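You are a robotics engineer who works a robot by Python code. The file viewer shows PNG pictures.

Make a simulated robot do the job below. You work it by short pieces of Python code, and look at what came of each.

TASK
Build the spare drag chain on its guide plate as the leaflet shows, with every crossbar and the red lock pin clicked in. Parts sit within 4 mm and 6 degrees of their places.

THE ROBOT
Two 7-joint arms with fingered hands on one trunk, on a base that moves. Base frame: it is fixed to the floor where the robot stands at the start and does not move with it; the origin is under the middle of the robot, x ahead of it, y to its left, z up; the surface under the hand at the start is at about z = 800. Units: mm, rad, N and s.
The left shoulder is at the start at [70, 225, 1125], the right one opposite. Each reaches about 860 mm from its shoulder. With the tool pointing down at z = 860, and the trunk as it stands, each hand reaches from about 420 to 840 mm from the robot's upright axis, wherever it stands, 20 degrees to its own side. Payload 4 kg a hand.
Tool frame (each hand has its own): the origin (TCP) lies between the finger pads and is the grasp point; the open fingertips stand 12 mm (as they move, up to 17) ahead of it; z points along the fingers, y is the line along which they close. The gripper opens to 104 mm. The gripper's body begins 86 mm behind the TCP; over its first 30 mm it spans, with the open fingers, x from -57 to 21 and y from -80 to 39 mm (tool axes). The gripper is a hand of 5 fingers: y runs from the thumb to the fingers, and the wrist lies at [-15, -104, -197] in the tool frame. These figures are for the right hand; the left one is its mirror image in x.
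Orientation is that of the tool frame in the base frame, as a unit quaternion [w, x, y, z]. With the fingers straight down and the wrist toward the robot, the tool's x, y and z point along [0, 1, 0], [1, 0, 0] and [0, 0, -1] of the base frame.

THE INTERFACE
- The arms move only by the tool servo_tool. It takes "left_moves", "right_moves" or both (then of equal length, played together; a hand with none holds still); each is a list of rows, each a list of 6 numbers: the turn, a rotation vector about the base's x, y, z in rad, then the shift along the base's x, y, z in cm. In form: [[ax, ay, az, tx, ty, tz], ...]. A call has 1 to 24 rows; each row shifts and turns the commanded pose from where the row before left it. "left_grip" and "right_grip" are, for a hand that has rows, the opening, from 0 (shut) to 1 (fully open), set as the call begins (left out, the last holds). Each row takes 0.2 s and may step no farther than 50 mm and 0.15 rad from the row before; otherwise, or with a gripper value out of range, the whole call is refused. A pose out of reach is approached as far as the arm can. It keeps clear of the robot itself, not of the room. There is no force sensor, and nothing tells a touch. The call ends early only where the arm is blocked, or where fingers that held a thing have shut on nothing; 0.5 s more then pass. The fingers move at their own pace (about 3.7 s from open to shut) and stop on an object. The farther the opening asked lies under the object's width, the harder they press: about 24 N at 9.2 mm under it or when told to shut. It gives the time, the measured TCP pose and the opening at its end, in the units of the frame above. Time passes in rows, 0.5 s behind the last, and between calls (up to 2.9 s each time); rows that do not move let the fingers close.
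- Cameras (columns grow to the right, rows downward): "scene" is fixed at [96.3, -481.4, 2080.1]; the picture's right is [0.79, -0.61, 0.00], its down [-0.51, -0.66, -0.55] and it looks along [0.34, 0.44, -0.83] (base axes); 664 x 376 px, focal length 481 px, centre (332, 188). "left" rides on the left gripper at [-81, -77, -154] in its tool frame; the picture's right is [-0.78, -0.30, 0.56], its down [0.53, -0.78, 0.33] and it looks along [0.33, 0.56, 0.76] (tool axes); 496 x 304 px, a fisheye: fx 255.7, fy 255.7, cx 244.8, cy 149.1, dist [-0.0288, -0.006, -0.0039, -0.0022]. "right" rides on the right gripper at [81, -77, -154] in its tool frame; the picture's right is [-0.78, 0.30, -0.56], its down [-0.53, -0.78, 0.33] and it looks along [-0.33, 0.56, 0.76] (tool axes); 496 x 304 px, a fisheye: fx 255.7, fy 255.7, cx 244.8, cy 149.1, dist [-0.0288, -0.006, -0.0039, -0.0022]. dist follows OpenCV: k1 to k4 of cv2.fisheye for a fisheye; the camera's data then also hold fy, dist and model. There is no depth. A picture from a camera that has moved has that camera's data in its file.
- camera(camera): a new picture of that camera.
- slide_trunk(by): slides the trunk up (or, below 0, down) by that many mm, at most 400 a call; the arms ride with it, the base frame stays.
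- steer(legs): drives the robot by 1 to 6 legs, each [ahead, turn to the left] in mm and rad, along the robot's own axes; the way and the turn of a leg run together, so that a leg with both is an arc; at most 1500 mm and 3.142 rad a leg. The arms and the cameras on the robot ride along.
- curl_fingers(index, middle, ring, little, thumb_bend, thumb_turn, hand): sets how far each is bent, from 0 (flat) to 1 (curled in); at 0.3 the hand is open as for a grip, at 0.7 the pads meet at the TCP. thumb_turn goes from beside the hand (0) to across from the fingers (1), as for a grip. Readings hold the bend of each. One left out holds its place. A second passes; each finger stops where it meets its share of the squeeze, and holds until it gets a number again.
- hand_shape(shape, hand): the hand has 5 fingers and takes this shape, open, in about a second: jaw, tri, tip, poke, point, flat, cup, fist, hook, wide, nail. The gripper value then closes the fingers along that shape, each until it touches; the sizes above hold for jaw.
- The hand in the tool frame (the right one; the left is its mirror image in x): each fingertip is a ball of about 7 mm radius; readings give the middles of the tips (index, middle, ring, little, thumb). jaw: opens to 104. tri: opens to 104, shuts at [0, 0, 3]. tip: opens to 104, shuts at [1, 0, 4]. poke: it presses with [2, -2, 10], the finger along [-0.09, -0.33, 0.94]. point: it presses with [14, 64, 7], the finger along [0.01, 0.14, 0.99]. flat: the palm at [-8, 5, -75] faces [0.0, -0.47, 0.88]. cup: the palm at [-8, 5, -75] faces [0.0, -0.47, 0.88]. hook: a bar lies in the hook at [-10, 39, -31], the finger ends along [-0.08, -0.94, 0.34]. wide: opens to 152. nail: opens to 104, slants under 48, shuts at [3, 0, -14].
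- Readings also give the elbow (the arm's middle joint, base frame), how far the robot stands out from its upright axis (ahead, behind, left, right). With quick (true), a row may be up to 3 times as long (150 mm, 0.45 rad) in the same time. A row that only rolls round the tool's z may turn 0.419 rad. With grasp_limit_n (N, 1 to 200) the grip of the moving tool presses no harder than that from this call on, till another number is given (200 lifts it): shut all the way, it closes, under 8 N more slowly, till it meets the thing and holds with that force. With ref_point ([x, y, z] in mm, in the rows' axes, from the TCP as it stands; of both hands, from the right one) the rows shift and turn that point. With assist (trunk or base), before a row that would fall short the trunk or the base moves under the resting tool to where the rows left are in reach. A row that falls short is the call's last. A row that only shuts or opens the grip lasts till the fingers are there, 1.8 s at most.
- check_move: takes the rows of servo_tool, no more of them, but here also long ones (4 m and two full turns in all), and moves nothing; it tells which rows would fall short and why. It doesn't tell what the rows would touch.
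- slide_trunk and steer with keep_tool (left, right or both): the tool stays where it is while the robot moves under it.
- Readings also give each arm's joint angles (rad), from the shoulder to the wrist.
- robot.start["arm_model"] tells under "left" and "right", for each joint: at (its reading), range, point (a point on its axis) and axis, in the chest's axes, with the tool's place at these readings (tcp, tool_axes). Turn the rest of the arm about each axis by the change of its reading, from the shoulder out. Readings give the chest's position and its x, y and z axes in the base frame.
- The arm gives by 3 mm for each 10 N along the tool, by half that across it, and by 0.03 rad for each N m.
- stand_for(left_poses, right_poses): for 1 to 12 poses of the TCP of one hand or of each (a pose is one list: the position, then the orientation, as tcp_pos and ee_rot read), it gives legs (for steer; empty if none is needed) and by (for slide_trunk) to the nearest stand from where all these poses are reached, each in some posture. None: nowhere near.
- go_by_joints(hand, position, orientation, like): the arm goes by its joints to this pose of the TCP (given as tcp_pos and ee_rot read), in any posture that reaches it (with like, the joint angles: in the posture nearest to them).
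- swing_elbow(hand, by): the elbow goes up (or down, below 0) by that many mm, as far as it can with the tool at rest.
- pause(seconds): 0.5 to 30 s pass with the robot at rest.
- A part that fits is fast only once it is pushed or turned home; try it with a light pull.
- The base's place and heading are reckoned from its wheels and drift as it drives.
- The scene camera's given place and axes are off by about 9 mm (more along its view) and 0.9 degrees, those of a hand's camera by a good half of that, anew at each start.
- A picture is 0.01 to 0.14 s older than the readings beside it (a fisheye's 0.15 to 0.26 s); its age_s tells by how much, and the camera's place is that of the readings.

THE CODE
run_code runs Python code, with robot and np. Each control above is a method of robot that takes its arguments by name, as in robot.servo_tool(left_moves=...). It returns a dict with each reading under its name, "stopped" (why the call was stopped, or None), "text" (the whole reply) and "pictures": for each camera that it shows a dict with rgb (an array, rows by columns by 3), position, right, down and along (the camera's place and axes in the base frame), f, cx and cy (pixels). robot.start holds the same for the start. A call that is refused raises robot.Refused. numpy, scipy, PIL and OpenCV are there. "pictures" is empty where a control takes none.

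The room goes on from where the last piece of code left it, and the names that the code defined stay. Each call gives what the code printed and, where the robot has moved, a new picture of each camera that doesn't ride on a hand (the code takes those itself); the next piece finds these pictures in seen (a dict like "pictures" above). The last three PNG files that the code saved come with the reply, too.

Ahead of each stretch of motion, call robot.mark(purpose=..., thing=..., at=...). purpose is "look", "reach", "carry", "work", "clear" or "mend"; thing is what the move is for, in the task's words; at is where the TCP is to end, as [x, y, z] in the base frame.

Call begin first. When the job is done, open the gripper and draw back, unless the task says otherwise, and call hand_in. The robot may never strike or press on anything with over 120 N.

Request:
begin()

```text
The code runs in /workdir/runs/start0.
time: 0.0
left_tcp_pos: [434.0, 428.6, 1132.5]
left_ee_rot: [-0.001, 0.707, 0.707, 0.0]
left_opening: 103.6
left_shape: jaw
left_bend: [0.3, 0.3, 0.3, 0.3, 0.3, 0.97]
left_fingertips: [[-6.0, 57.9, 3.0], [11.5, 58.6, 3.9], [28.2, 59.8, -0.8], [42.4, 56.7, -19.1], [0.0, -59.3, 1.8]]
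left_joint angles: [0.323, 1.794, 0.192, 1.934, 1.723, -1.368, 0.405]
left_elbow: [66.5, 546.6, 1206.1]
right_tcp_pos: [610.3, 22.0, 1098.6]
right_ee_rot: [0.0, 0.707, 0.707, 0.0]
right_opening: 103.8
right_shape: jaw
right_bend: [0.3, 0.3, 0.3, 0.3, 0.3, 0.97]
right_fingertips: [[5.4, 58.9, 3.1], [-10.7, 59.3, 4.0], [-27.8, 59.7, 0.4], [-42.6, 56.6, -18.9], [0.2, -59.2, 1.6]]
right_joint angles: [1.773, 0.173, -1.312, 1.36, -2.035, 1.639, -2.028]
right_elbow: [388.5, -265.0, 1194.2]
trunk travel left (down, up): [-620.0, 320.0]
robot x, y, heading: [2.4, -1.3, 0.002]
stands out: [686.0, 270.0, 618.0, 334.0]
chest position: [0.2, 0.6, 1125.4]
chest axes: [[1.0, 0.0, -0.0002], [0.0, 1.0, -0.0002], [0.0002, 0.0002, 1.0]]
at 0 s; pictures: scene
```

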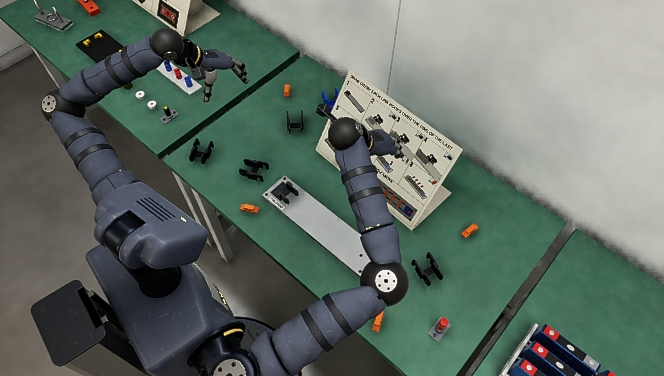

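```python
from PIL import Image
import cv2, json
print(robot.start.keys())
def snap(c, name=None, s=2):
    r=robot.camera(camera=c); p=r['pictures'][c]
    im=Image.fromarray(p['rgb']); im=im.resize((im.width*s,im.height*s),Image.LANCZOS); im.save((name or c)+'.png')
    return p
P={c:snap(c,s=3) for c in ['scene','left','right']}
for c in P: print({k:v for k,v in P[c].items() if k!='rgb'})
print(robot.start['arm_model'])
```

```text
dict_keys(['stopped', 'text', 'time', 'left_tcp_pos', 'left_ee_rot', 'left_opening', 'left_shape', 'left_bend', 'left_fingertips', 'left_joint angles', 'left_elbow', 'right_tcp_pos', 'right_ee_rot', 'right_opening', 'right_shape', 'right_bend', 'right_fingertips', 'right_joint angles', 'right_elbow', 'trunk travel left (down, up)', 'robot x, y, heading', 'stands out', 'chest position', 'chest axes', 'pictures', 'arm_model'])
{'position': array([  96.3, -481.4, 2080.1]), 'right': array([ 0.7925, -0.6099,  0.    ]), 'down': array([-0.508 , -0.66  , -0.5535]), 'along': array([ 0.3376,  0.4386, -0.8329]), 'f': 480.7, 'cx': 332.0, 'cy': 188.0, 'age_s': 0.043}
{'position': array([ 356.4,  349. , 1286.1]), 'right': array([-0.2973, -0.7758, -0.5566]), 'down': array([-0.7769,  0.5355, -0.3313]), 'along': array([ 0.5551,  0.3339, -0.7618]), 'f': 255.7, 'cx': 244.8, 'cy': 149.1, 'fy': 255.7, 'dist': array([-0.0288, -0.006 , -0.0039, -0.0022]), 'model': 'fisheye', 'age_s': 0.191}
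{'position': array([ 531.8,  105.2, 1253.1]), 'right': array([ 0.2964, -0.776 ,  0.5566]), 'down': array([-0.7766, -0.5351, -0.3325]), 'along': array([ 0.5559, -0.3337, -0.7613]), 'f': 255.7, 'cx': 244.8, 'cy': 149.1, 'fy': 255.7, 'dist': array([-0.0288, -0.006 , -0.0039, -0.0022]), 'model': 'fisheye', 'age_s': 0.233}
{'left': {'at': [0.32254, 1.79437, 0.19234, 1.9333, 1.72299, -1.36851, 0.40439], 'range': [[-1.15192, 2.96706], [-0.40143, 2.56563], [-2.56563, 2.56563], [0.03491, 2.51327], [-2.86234, 2.86234], [-2.00713, 2.00713], [-3.00197, 3.00197]], 'point': [[69.8, 154.8, 0.1], [69.8, 224.8, 0.1], [62.9, 321.3, 21.0], [64.0, 545.7, 79.4], [152.2, 525.4, 124.6], [329.3, 444.1, 205.1], [362.4, 444.1, 161.2]], 'axis': [[0.0, -1.0, -0.0002], [0.9484, -0.0001, 0.3171], [0.0703, -0.975, -0.2105], [0.4849, 0.2179, -0.847], [-0.84, 0.3856, -0.3817], [-0.3141, -0.9192, -0.2373], [-0.6021, -0.0004, 0.7984]], 'slides': [False, False, False, False, False, False, False], 'tcp': [433.8, 429.2, 7.9], 'tool_axes': [[0.0, 1.0, 0.0005], [1.0, -0.0001, 0.0003], [0.0003, 0.0005, -1.0]]}, 'right': {'at': [1.7736, 0.17226, -1.31284, 1.35944, -2.0347, 1.63817, -2.02755], 'range': [[-1.15192, 2.96706], [-0.40143, 2.56563], [-2.56563, 2.56563], [0.03491, 2.51327], [-2.86234, 2.86234], [-2.00713, 2.00713], [-3.00197, 3.00197]], 'point': [[69.8, -155.2, 0.0], [69.8, -225.2, 0.0], [165.3, -242.2, 19.7], [390.5, -262.8, 71.2], [439.7, -181.3, 105.5], [505.3, 7.5, 172.7], [538.4, 7.5, 128.8]], 'axis': [[0.0, -1.0, -0.0002], [0.2015, 0.0002, -0.9795], [0.965, -0.1715, 0.1985], [-0.2377, -0.2515, 0.9382], [0.3109, 0.8954, 0.3187], [-0.7167, 0.4411, -0.5402], [0.6019, 0.0001, -0.7986]], 'slides': [False, False, False, False, False, False, False], 'tcp': [609.7, 22.5, -24.5], 'tool_axes': [[0.0, 1.0,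 0.0001], [1.0, 0.0, 0.0001], [0.0001, 0.0001, -1.0]]}}
at 0 s; pictures: scene.png, left.png, right.png
```

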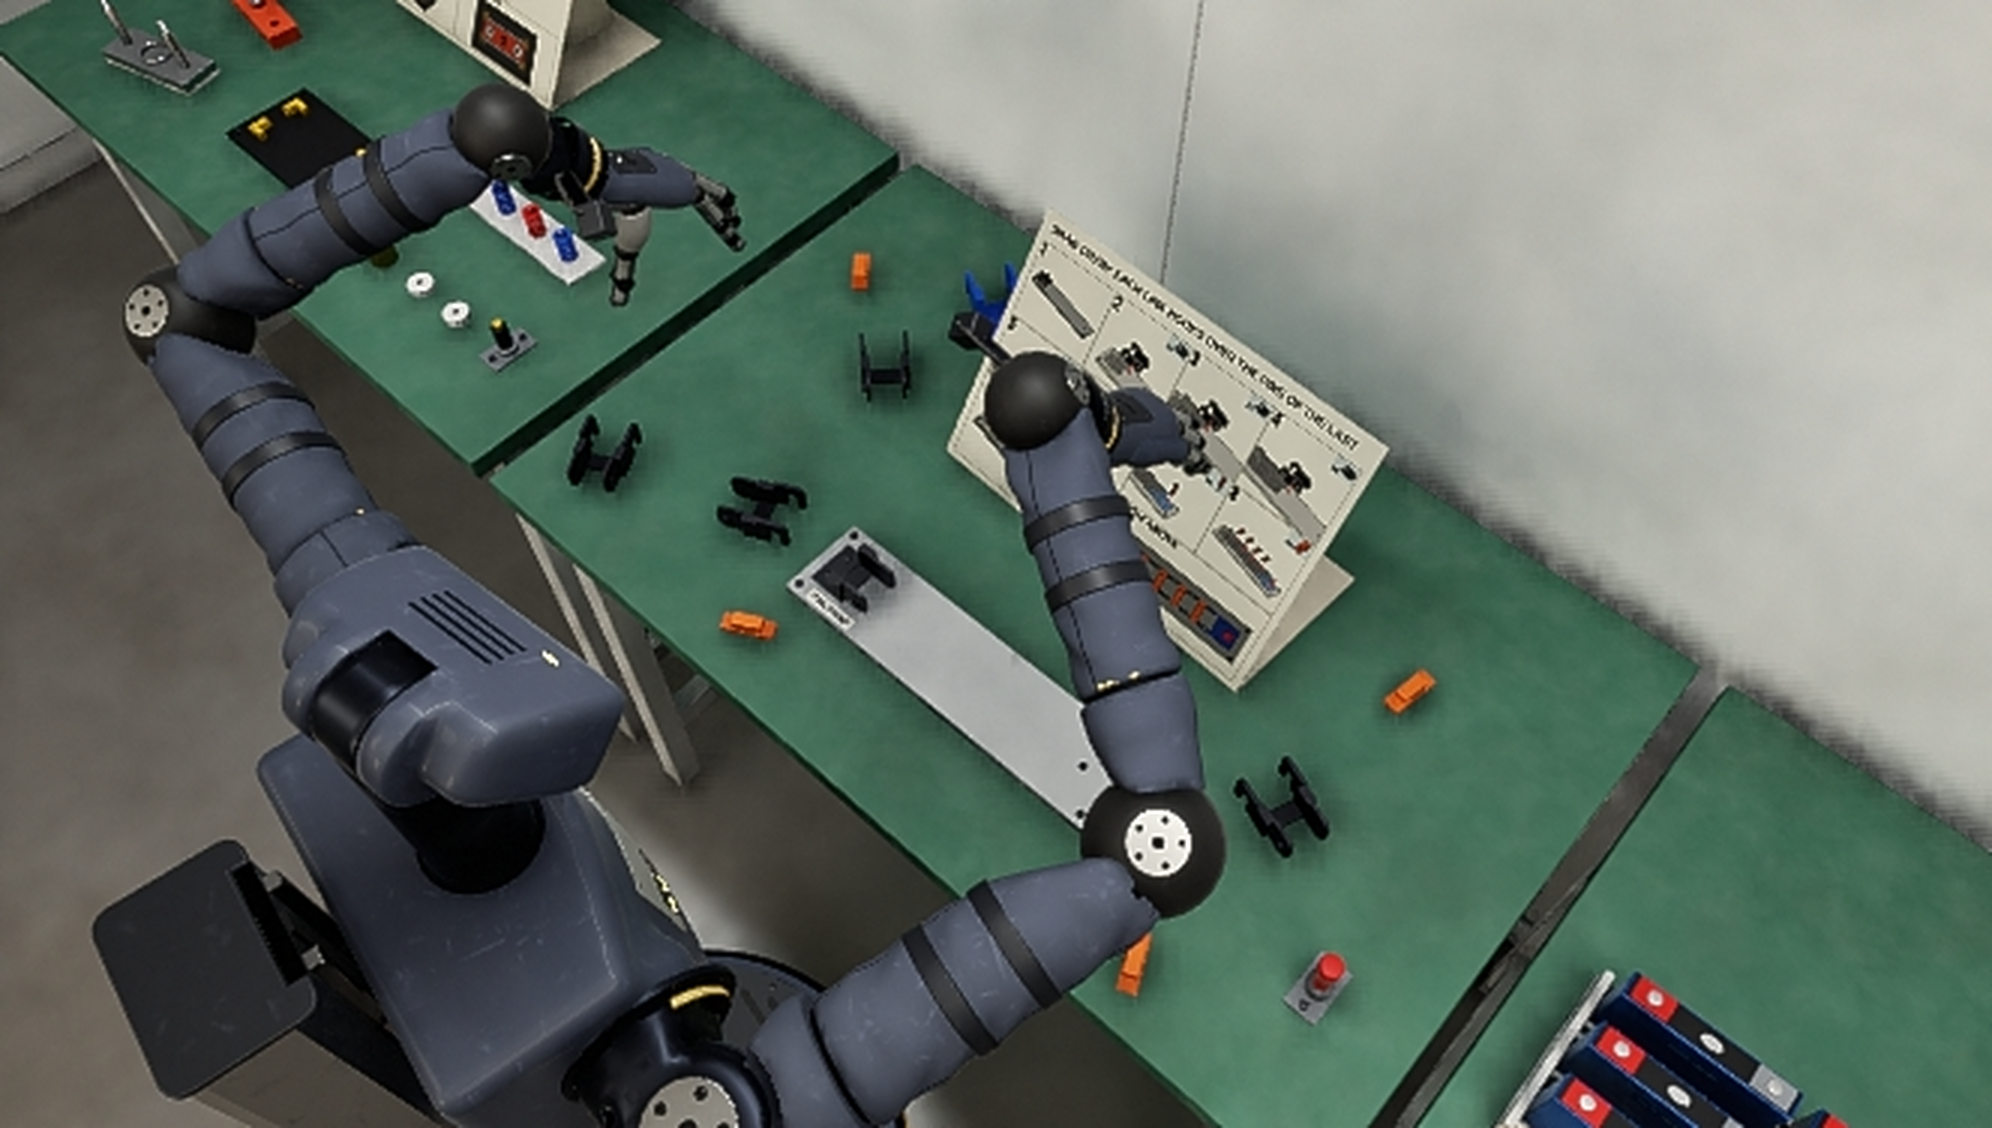

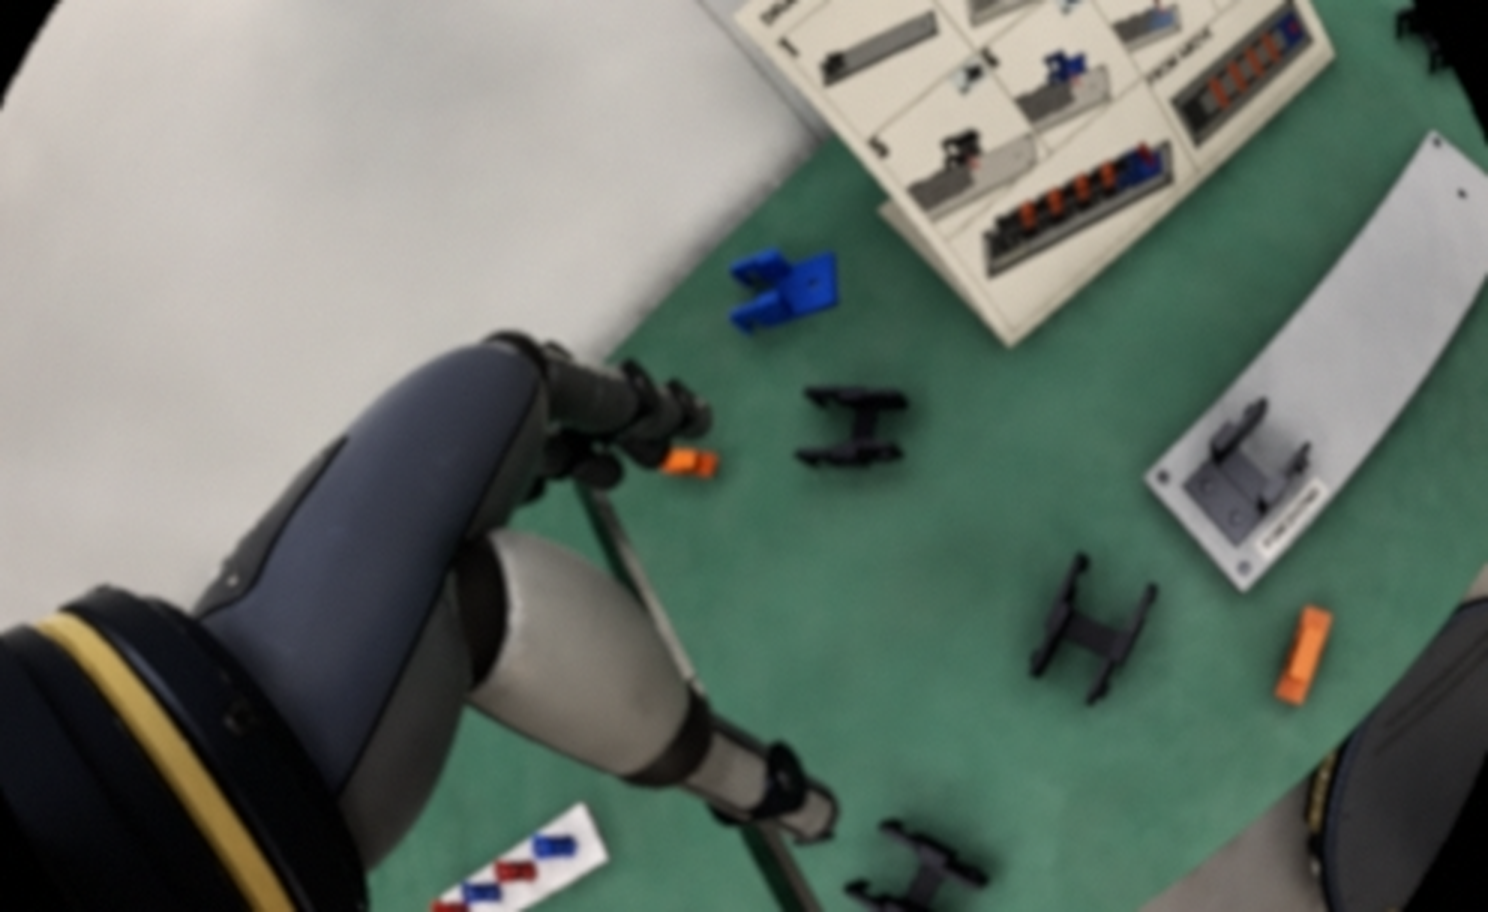

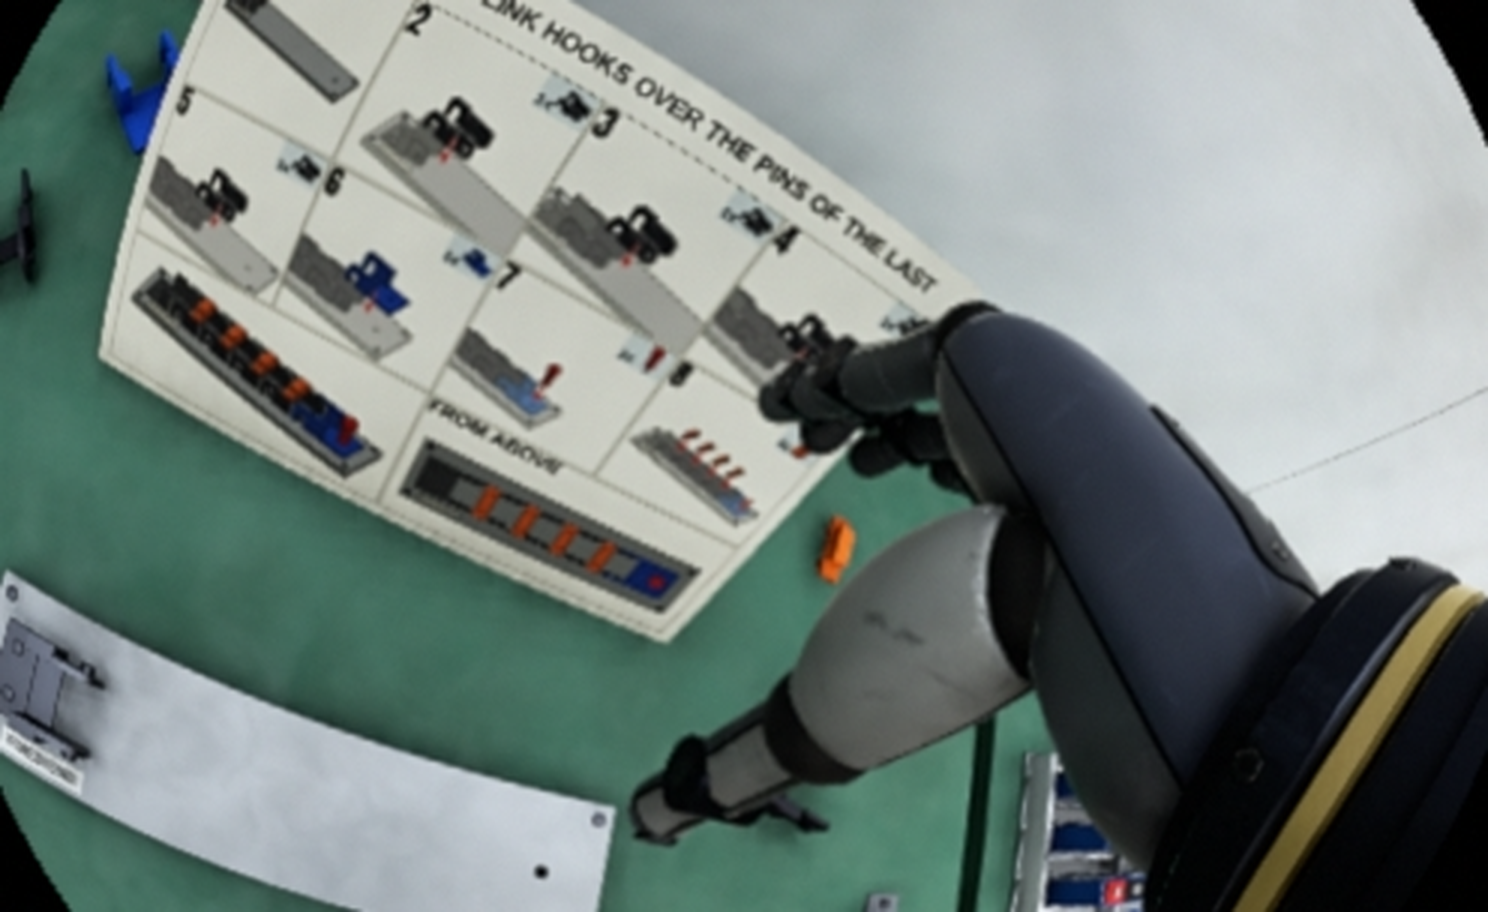

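```python
from scipy.spatial.transform import Rotation as Rot
np.set_printoptions(precision=2,suppress=True,linewidth=150)
def Rc(p): 
    M=np.stack([p['right'],p['down'],p['along']],1); u,s,vt=np.linalg.svd(M); return u@vt
def proj(p,X):
    X=np.asarray(X,float); q=(X-p['position'])@Rc(p)
    if p.get('model')=='fisheye':
        r=np.hypot(q[...,0],q[...,1]); th=np.arctan2(r,q[...,2]); k=p['dist']
        td=th*(1+k[0]*th**2+k[1]*th**4+k[2]*th**6+k[3]*th**8); td=np.where(th>1.35,10,td); s=td/np.maximum(r,1e-9)
        return np.stack([p['cx']+p['f']*q[...,0]*s,p['cy']+p['fy']*q[...,1]*s],-1)
    return np.stack([p['cx']+p['f']*q[...,0]/q[...,2],p['cy']+p['f']*q[...,1]/q[...,2]],-1)
def ray(p,u,v):
    x=(u-p['cx'])/p['f']; y=(v-p['cy'])/p['f']
    if p.get('model')=='fisheye':
        td=np.hypot(x,y); th=td; k=p['dist']
        for i in range(30): th=td/(1+k[0]*th**2+k[1]*th**4+k[2]*th**6+k[3]*th**8)
        d=np.array([x/td*np.sin(th),y/td*np.sin(th),np.cos(th)])
    else: d=np.array([x,y,1.]); d/=np.linalg.norm(d)
    return Rc(p)@d
def onz(p,u,v,z=800):
    d=ray(p,u,v); return p['position']+d*(z-p['position'][2])/d[2]
def tri(obs):
    A=np.zeros((3,3));b=np.zeros(3)
    for p,u,v in obs:
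        d=ray(p,u,v);M=np.eye(3)-np.outer(d,d);A+=M;b+=M@p['position']
    X=np.linalg.solve(A,b); return X,[proj(p,X)-[u,v] for p,u,v in obs]
def plane(p,O,U,V,w,h,s):
    a,b=np.meshgrid(np.arange(int(w*s))/s,np.arange(int(h*s))/s)
    X=np.array(O)+a[...,None]*np.array(U)+b[...,None]*np.array(V)
    m=proj(p,X).astype(np.float32)
    return cv2.remap(p['rgb'],m[...,0],m[...,1],cv2.INTER_CUBIC)
def gam(im,g): return (255*(im/255.)**g).astype(np.uint8)
def top(p,x0,x1,y0,y1,z=800,s=2,step=50,g=1):
    im=np.ascontiguousarray(gam(plane(p,[x1,y1,z],[0,-1,0],[-1,0,0],y1-y0,x1-x0,s),g)); ov=im.copy()
    for x in range(int(np.ceil(x0/step)*step),int(x1)+1,step):
        r=int((x1-x)*s);cv2.line(ov,(0,r),(im.shape[1],r),(255,255,0),1)
    for y in range(int(np.ceil(y0/step)*step),int(y1)+1,step):
        c=int((y1-y)*s);cv2.line(ov,(c,0),(c,im.shape[0]),(255,255,0),1)
    im=cv2.addWeighted(im,.75,ov,.25,0)
    for x in range(int(np.ceil(x0/step)*step),int(x1)+1,step): cv2.putText(im,str(x),(2,int((x1-x)*s)-2),0,.4,(255,255,0),1)
    for y in range(int(np.ceil(y0/step)*step),int(y1)+1,step): cv2.putText(im,str(y),(int((y1-y)*s)+2,12),0,.4,(255,255,0),1)
    return im
def save(im,n): Image.fromarray(im).save(n+'.png')
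def crop(p,u0,v0,u1,v1,s=8,g=1):
    return gam(cv2.resize(p['rgb'][v0:v1,u0:u1],None,fx=s,fy=s,interpolation=cv2.INTER_LANCZOS4),g)
def view(p,X,size=120,n=700,g=1,up=(0,0,1)):
    X=np.array(X,float); d=X-p['position']; d/=np.linalg.norm(d); r=np.cross(d,up); r/=np.linalg.norm(r); dn=np.cross(d,r)
    return gam(plane(p,X-r*size/2-dn*size/2,r,dn,size,size,n/size),g)
P0=P
f=lambda a:(a+.5)/3-.5
S,L,R=P['scene'],P['left'],P['right']
for n,o in dict(bl=[(S,949,447),(L,1010,346),(R,100,356)],br=[(S,1237,690),(L,1336,57),(R,665,642)],tl=[(S,1049,208),(L,736,15)],scr=[(S,853,536),(L,1163,476),(R,12,594)],hole=[(S,1083,766),(L,1462,193),(R,541,872)],scr2=[(S,799,584),(L,1243,568)]).items():
    print(n,tri([(p,f(u),f(v)) for p,u,v in o]))
save(top(S,200,900,-600,600,s=1.5),'a')
save(top(L,250,850,-100,550,s=2),'b')
```

```text
bl (array([648.94, 329.36, 812.86]), [array([-1.02,  4.9 ]), array([-1.7 , -3.85]), array([-2.64, -5.24])])
br (array([695.93, -83.26, 810.11]), [array([-2.16,  3.74]), array([-1.11, -4.14]), array([-2.76, -3.33])])
tl (array([ 803.45,  351.27, 1064.21]), [array([0.08, 4.13]), array([-6.19, -1.75])])
scr (array([498.07, 289.92, 827.05]), [array([-0.17,  3.45]), array([ 0.55, -3.49]), array([-4.4 , -5.17])])
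hole (array([522.72, -55.78, 822.13]), [array([-1.35,  2.31]), array([ 0.13, -4.  ]), array([-4.01, -2.91])])
scr2 (array([421.02, 281.05, 833.58]), [array([-1.36,  0.72]), array([-0.87, -2.54])])
at 0 s; pictures: a.png, b.png
```

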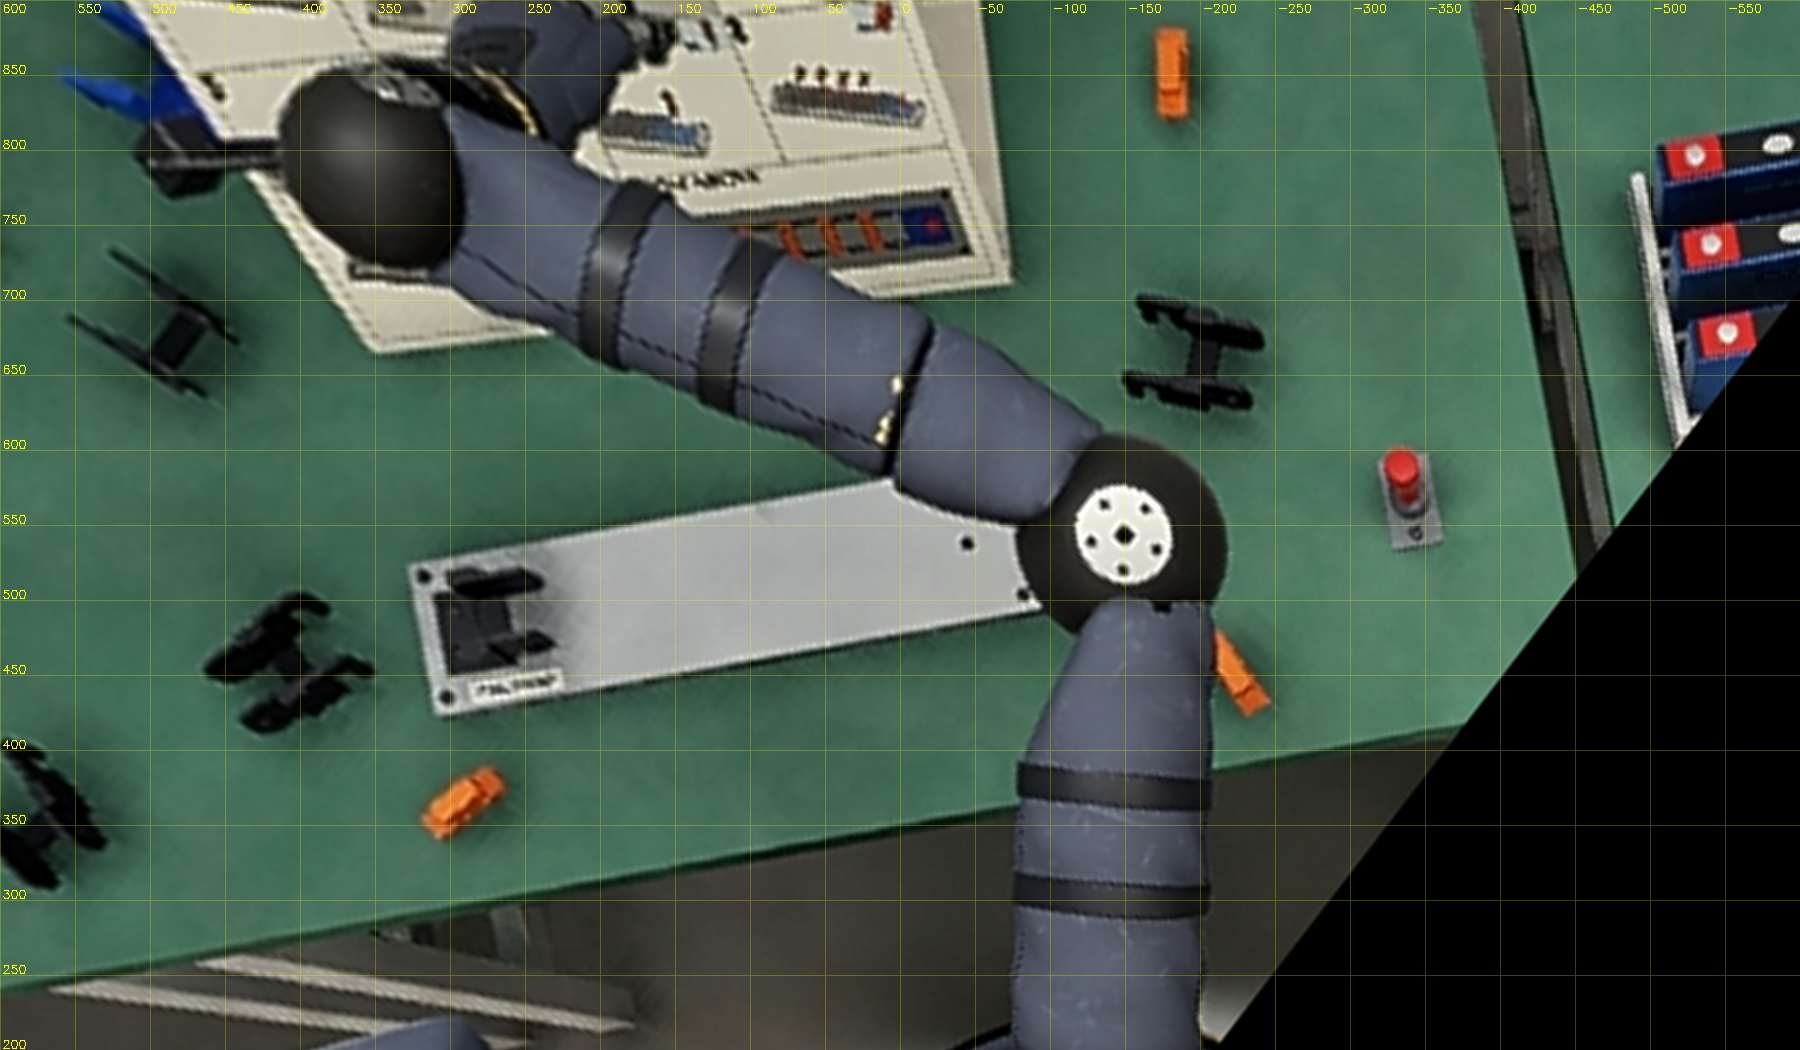

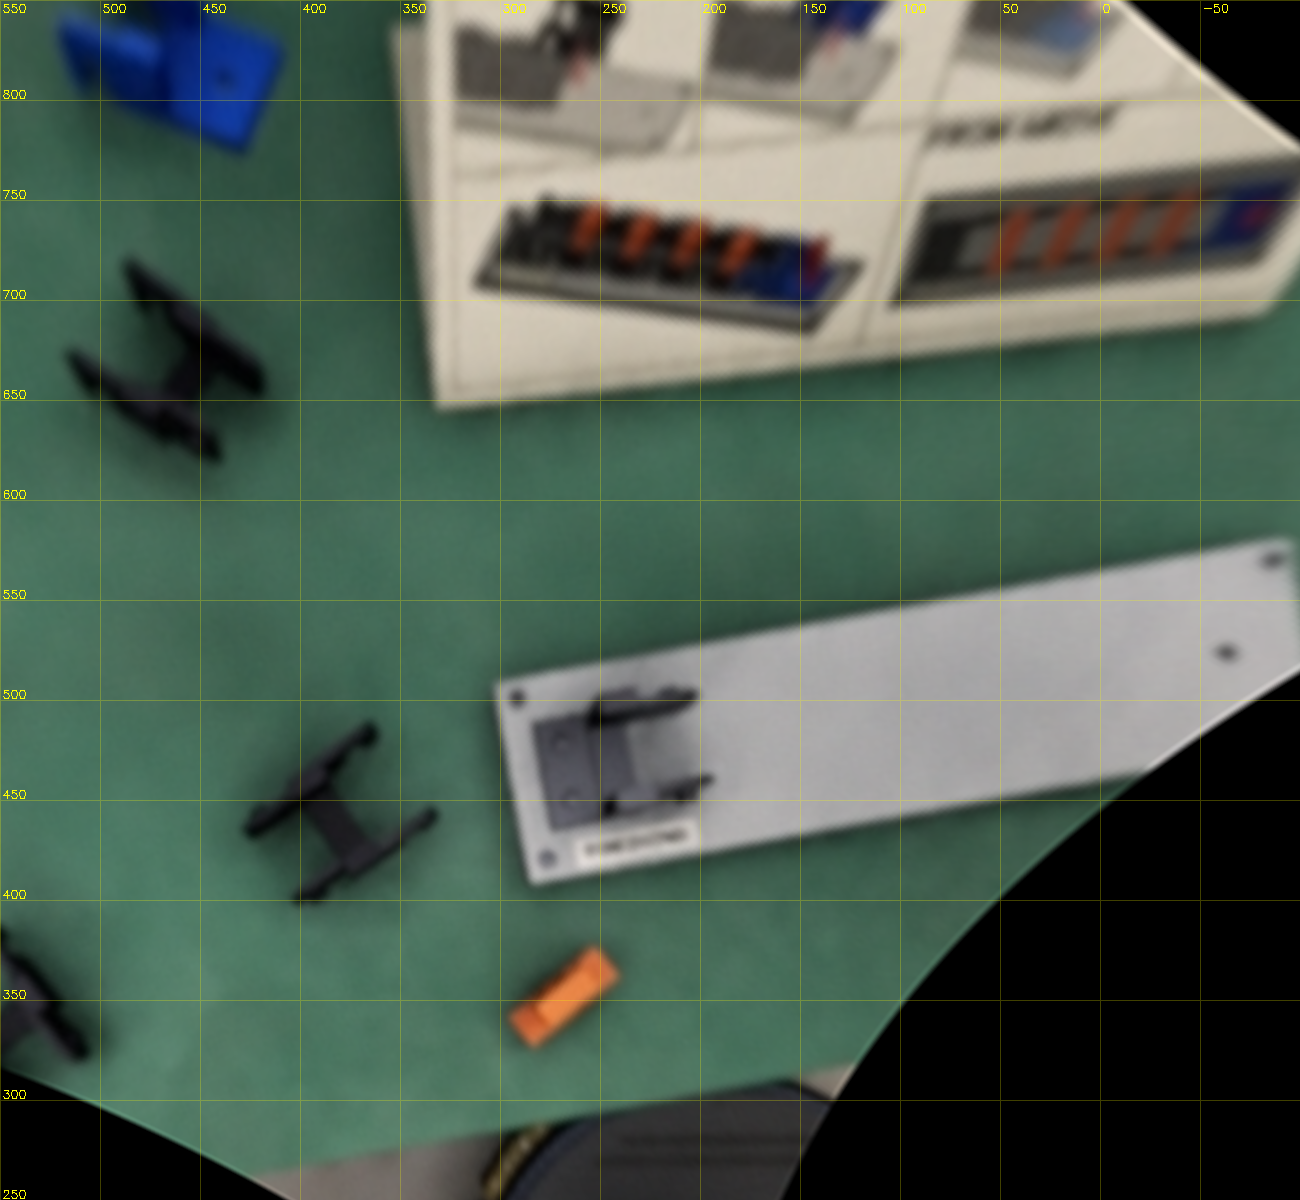

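```python
def pic(c,n=4):
    ps=[robot.camera(camera=c) for i in range(n)]
    p=dict(ps[-1]['pictures'][c]); p['rgb']=np.mean([q['pictures'][c]['rgb'] for q in ps],0).round().astype(np.uint8)
    p['rd']={k:v for k,v in ps[-1].items() if k not in('pictures','text')}; p['cam']=c
    return p
R=pic('right');L=pic('left');S=pic('scene')
print(R['rd']); print(np.abs(R['rgb'].astype(int)-P0['right']['rgb']).mean())
R0,L0,S0=R,L,S
bl=onz(R,f(100),f(356),803);br=onz(R,f(665),f(642),803);print(bl,br)
U=(br-bl)/np.linalg.norm(br-bl); h=np.cross([0,0,1],U); V=-(h*.52+np.array([0,0,.854]))
im=plane(R,bl-V*320-U*10,U,V,450,330,4);save(im,'a')
im=plane(L,bl-V*320-U*10,U,V,450,330,3);save(im,'b')
```

```text
{'stopped': None, 'taken': ''}
7.45697156196944
[647.13 321.89 803.  ] [695.12 -94.51 803.  ]
at 0 s; pictures: a.png, b.png
```

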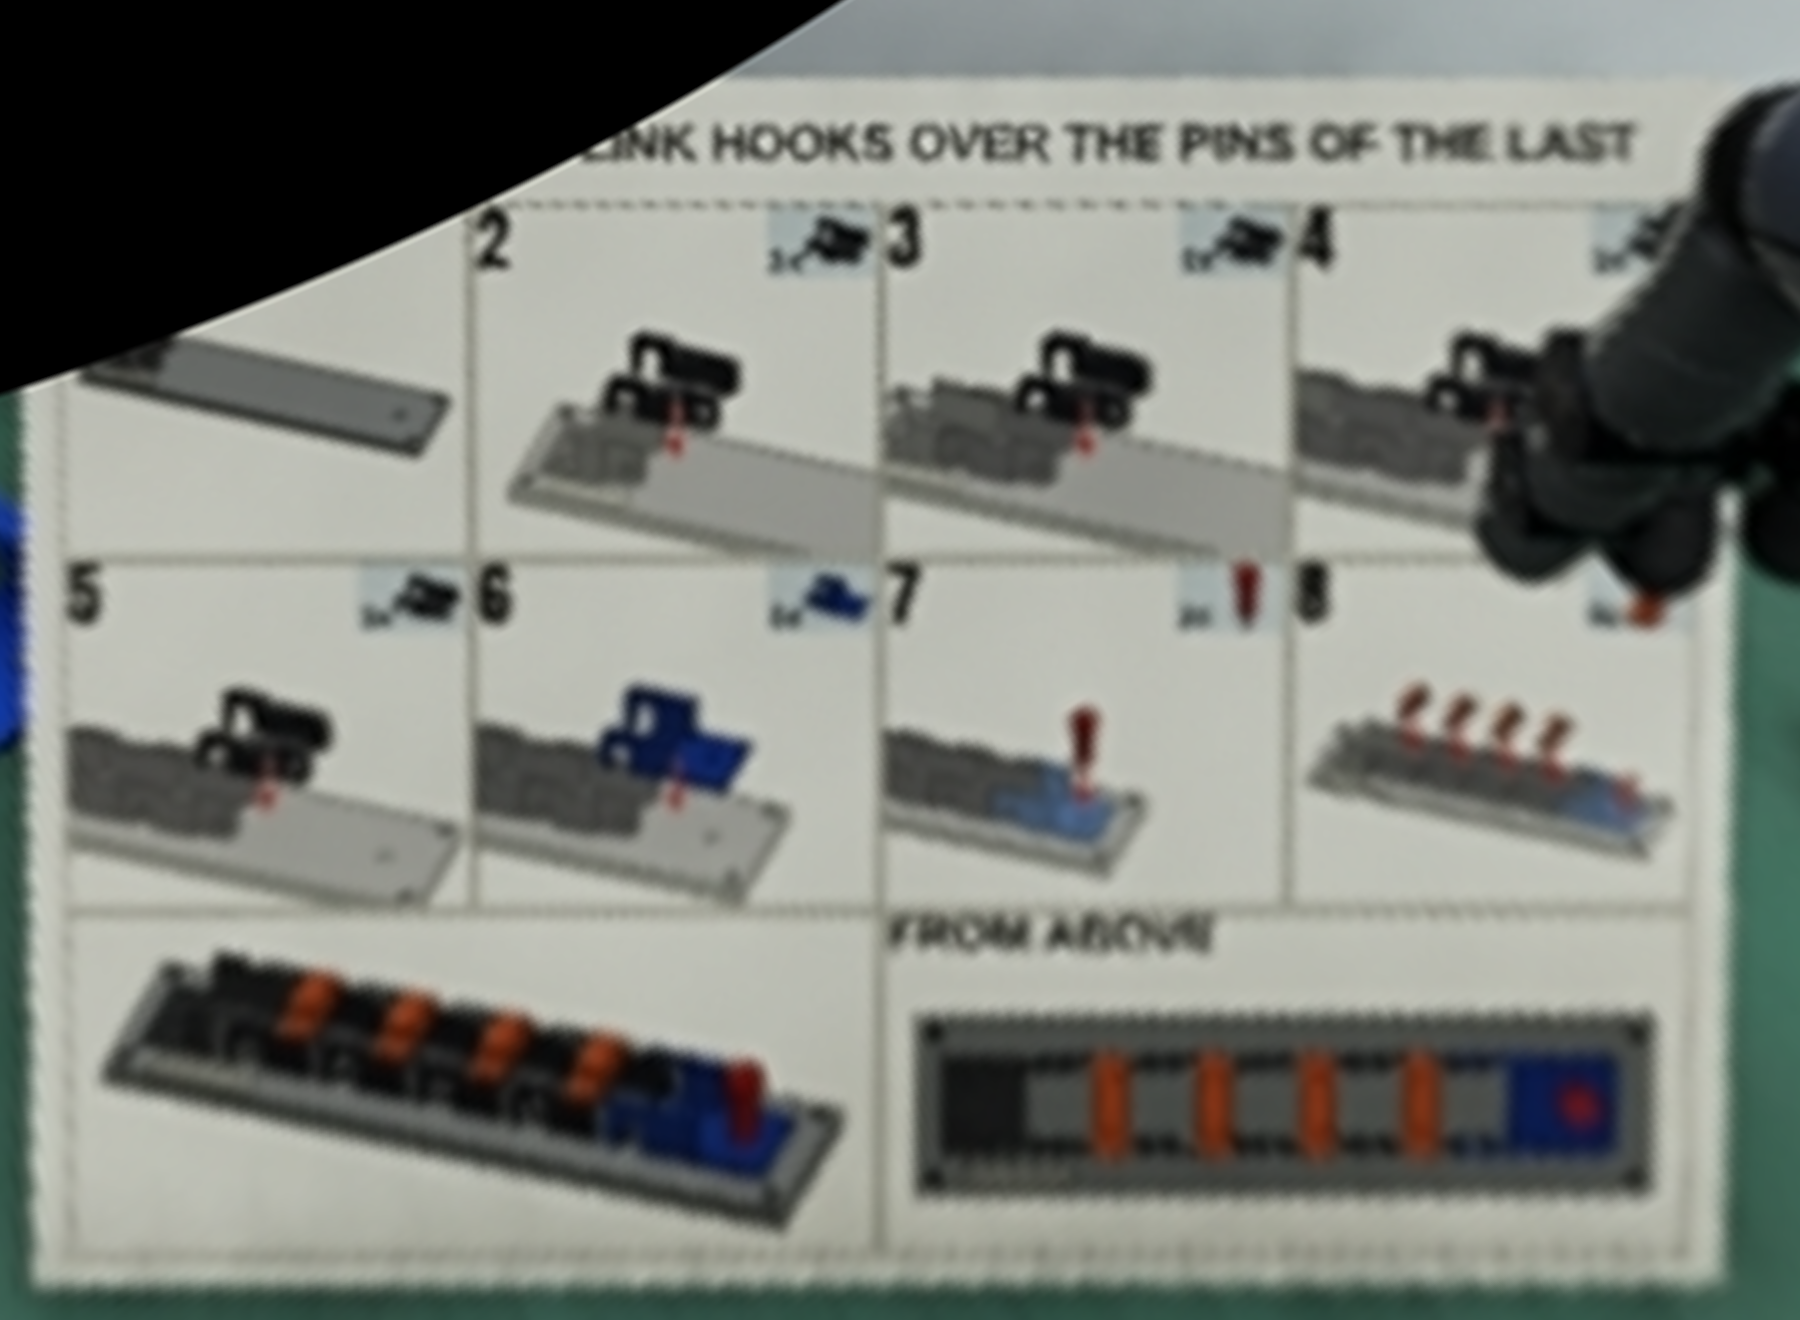

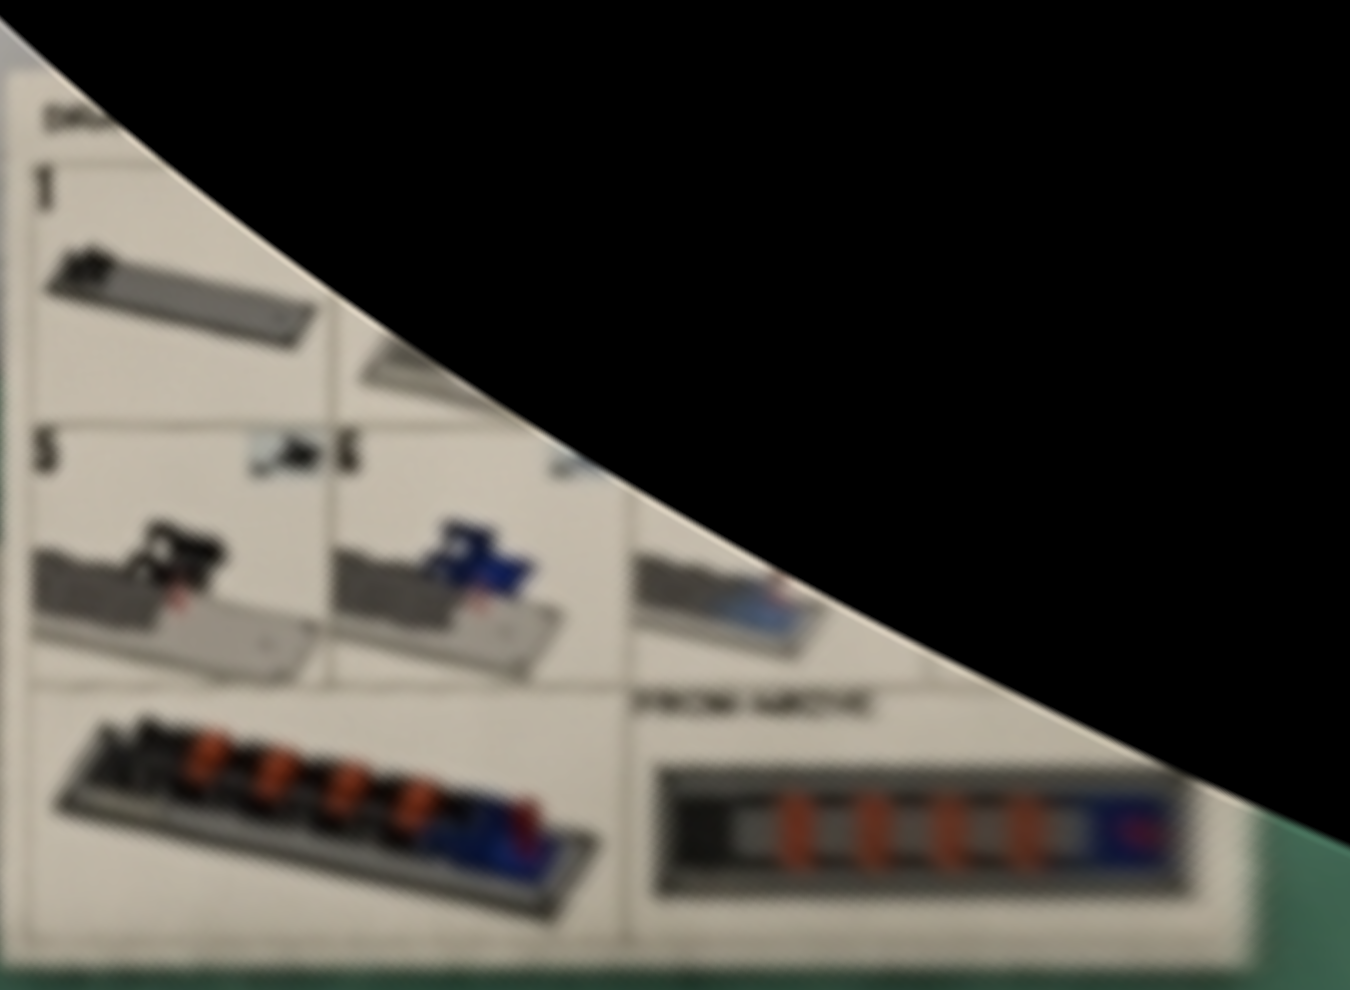

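```python
def grid(ims,nc):
    h=max(i.shape[0] for i in ims);w=max(i.shape[1] for i in ims);nr=-(-len(ims)//nc)
    G=np.zeros((nr*h,nc*w,3),np.uint8)
    for k,i in enumerate(ims): G[k//nc*h:k//nc*h+i.shape[0],k%nc*w:k%nc*w+i.shape[1]]=i
    return G
S=pic('scene',10);L=pic('left',10);R=pic('right',10);R0,L0,S0=R,L,S
cs=[(201,151),(254,170),(295,122),(427,269),(285,192),(440,328),(249,208),(470,230),(287,91),(378,320),(329,100)]
save(grid([crop(S,u-22,v-22,u+22,v+22,10,.6) for u,v in cs],4),'a')
cs=[(365,209),(284,142),(261,97),(416,157),(305,274),(434,218)]
save(grid([crop(L,u-30,v-30,u+30,v+30,10,.6) for u,v in cs],3),'b')
save(grid([crop(R,0,190,70,270,10,.6),crop(R,110,10,190,90,10,.6),crop(R,40,85,130,165,10,.6),crop(R,80,60,160,130,10,.6)],2),'c')
```

```text
at 0 s; pictures: a.png, b.png, c.png
```

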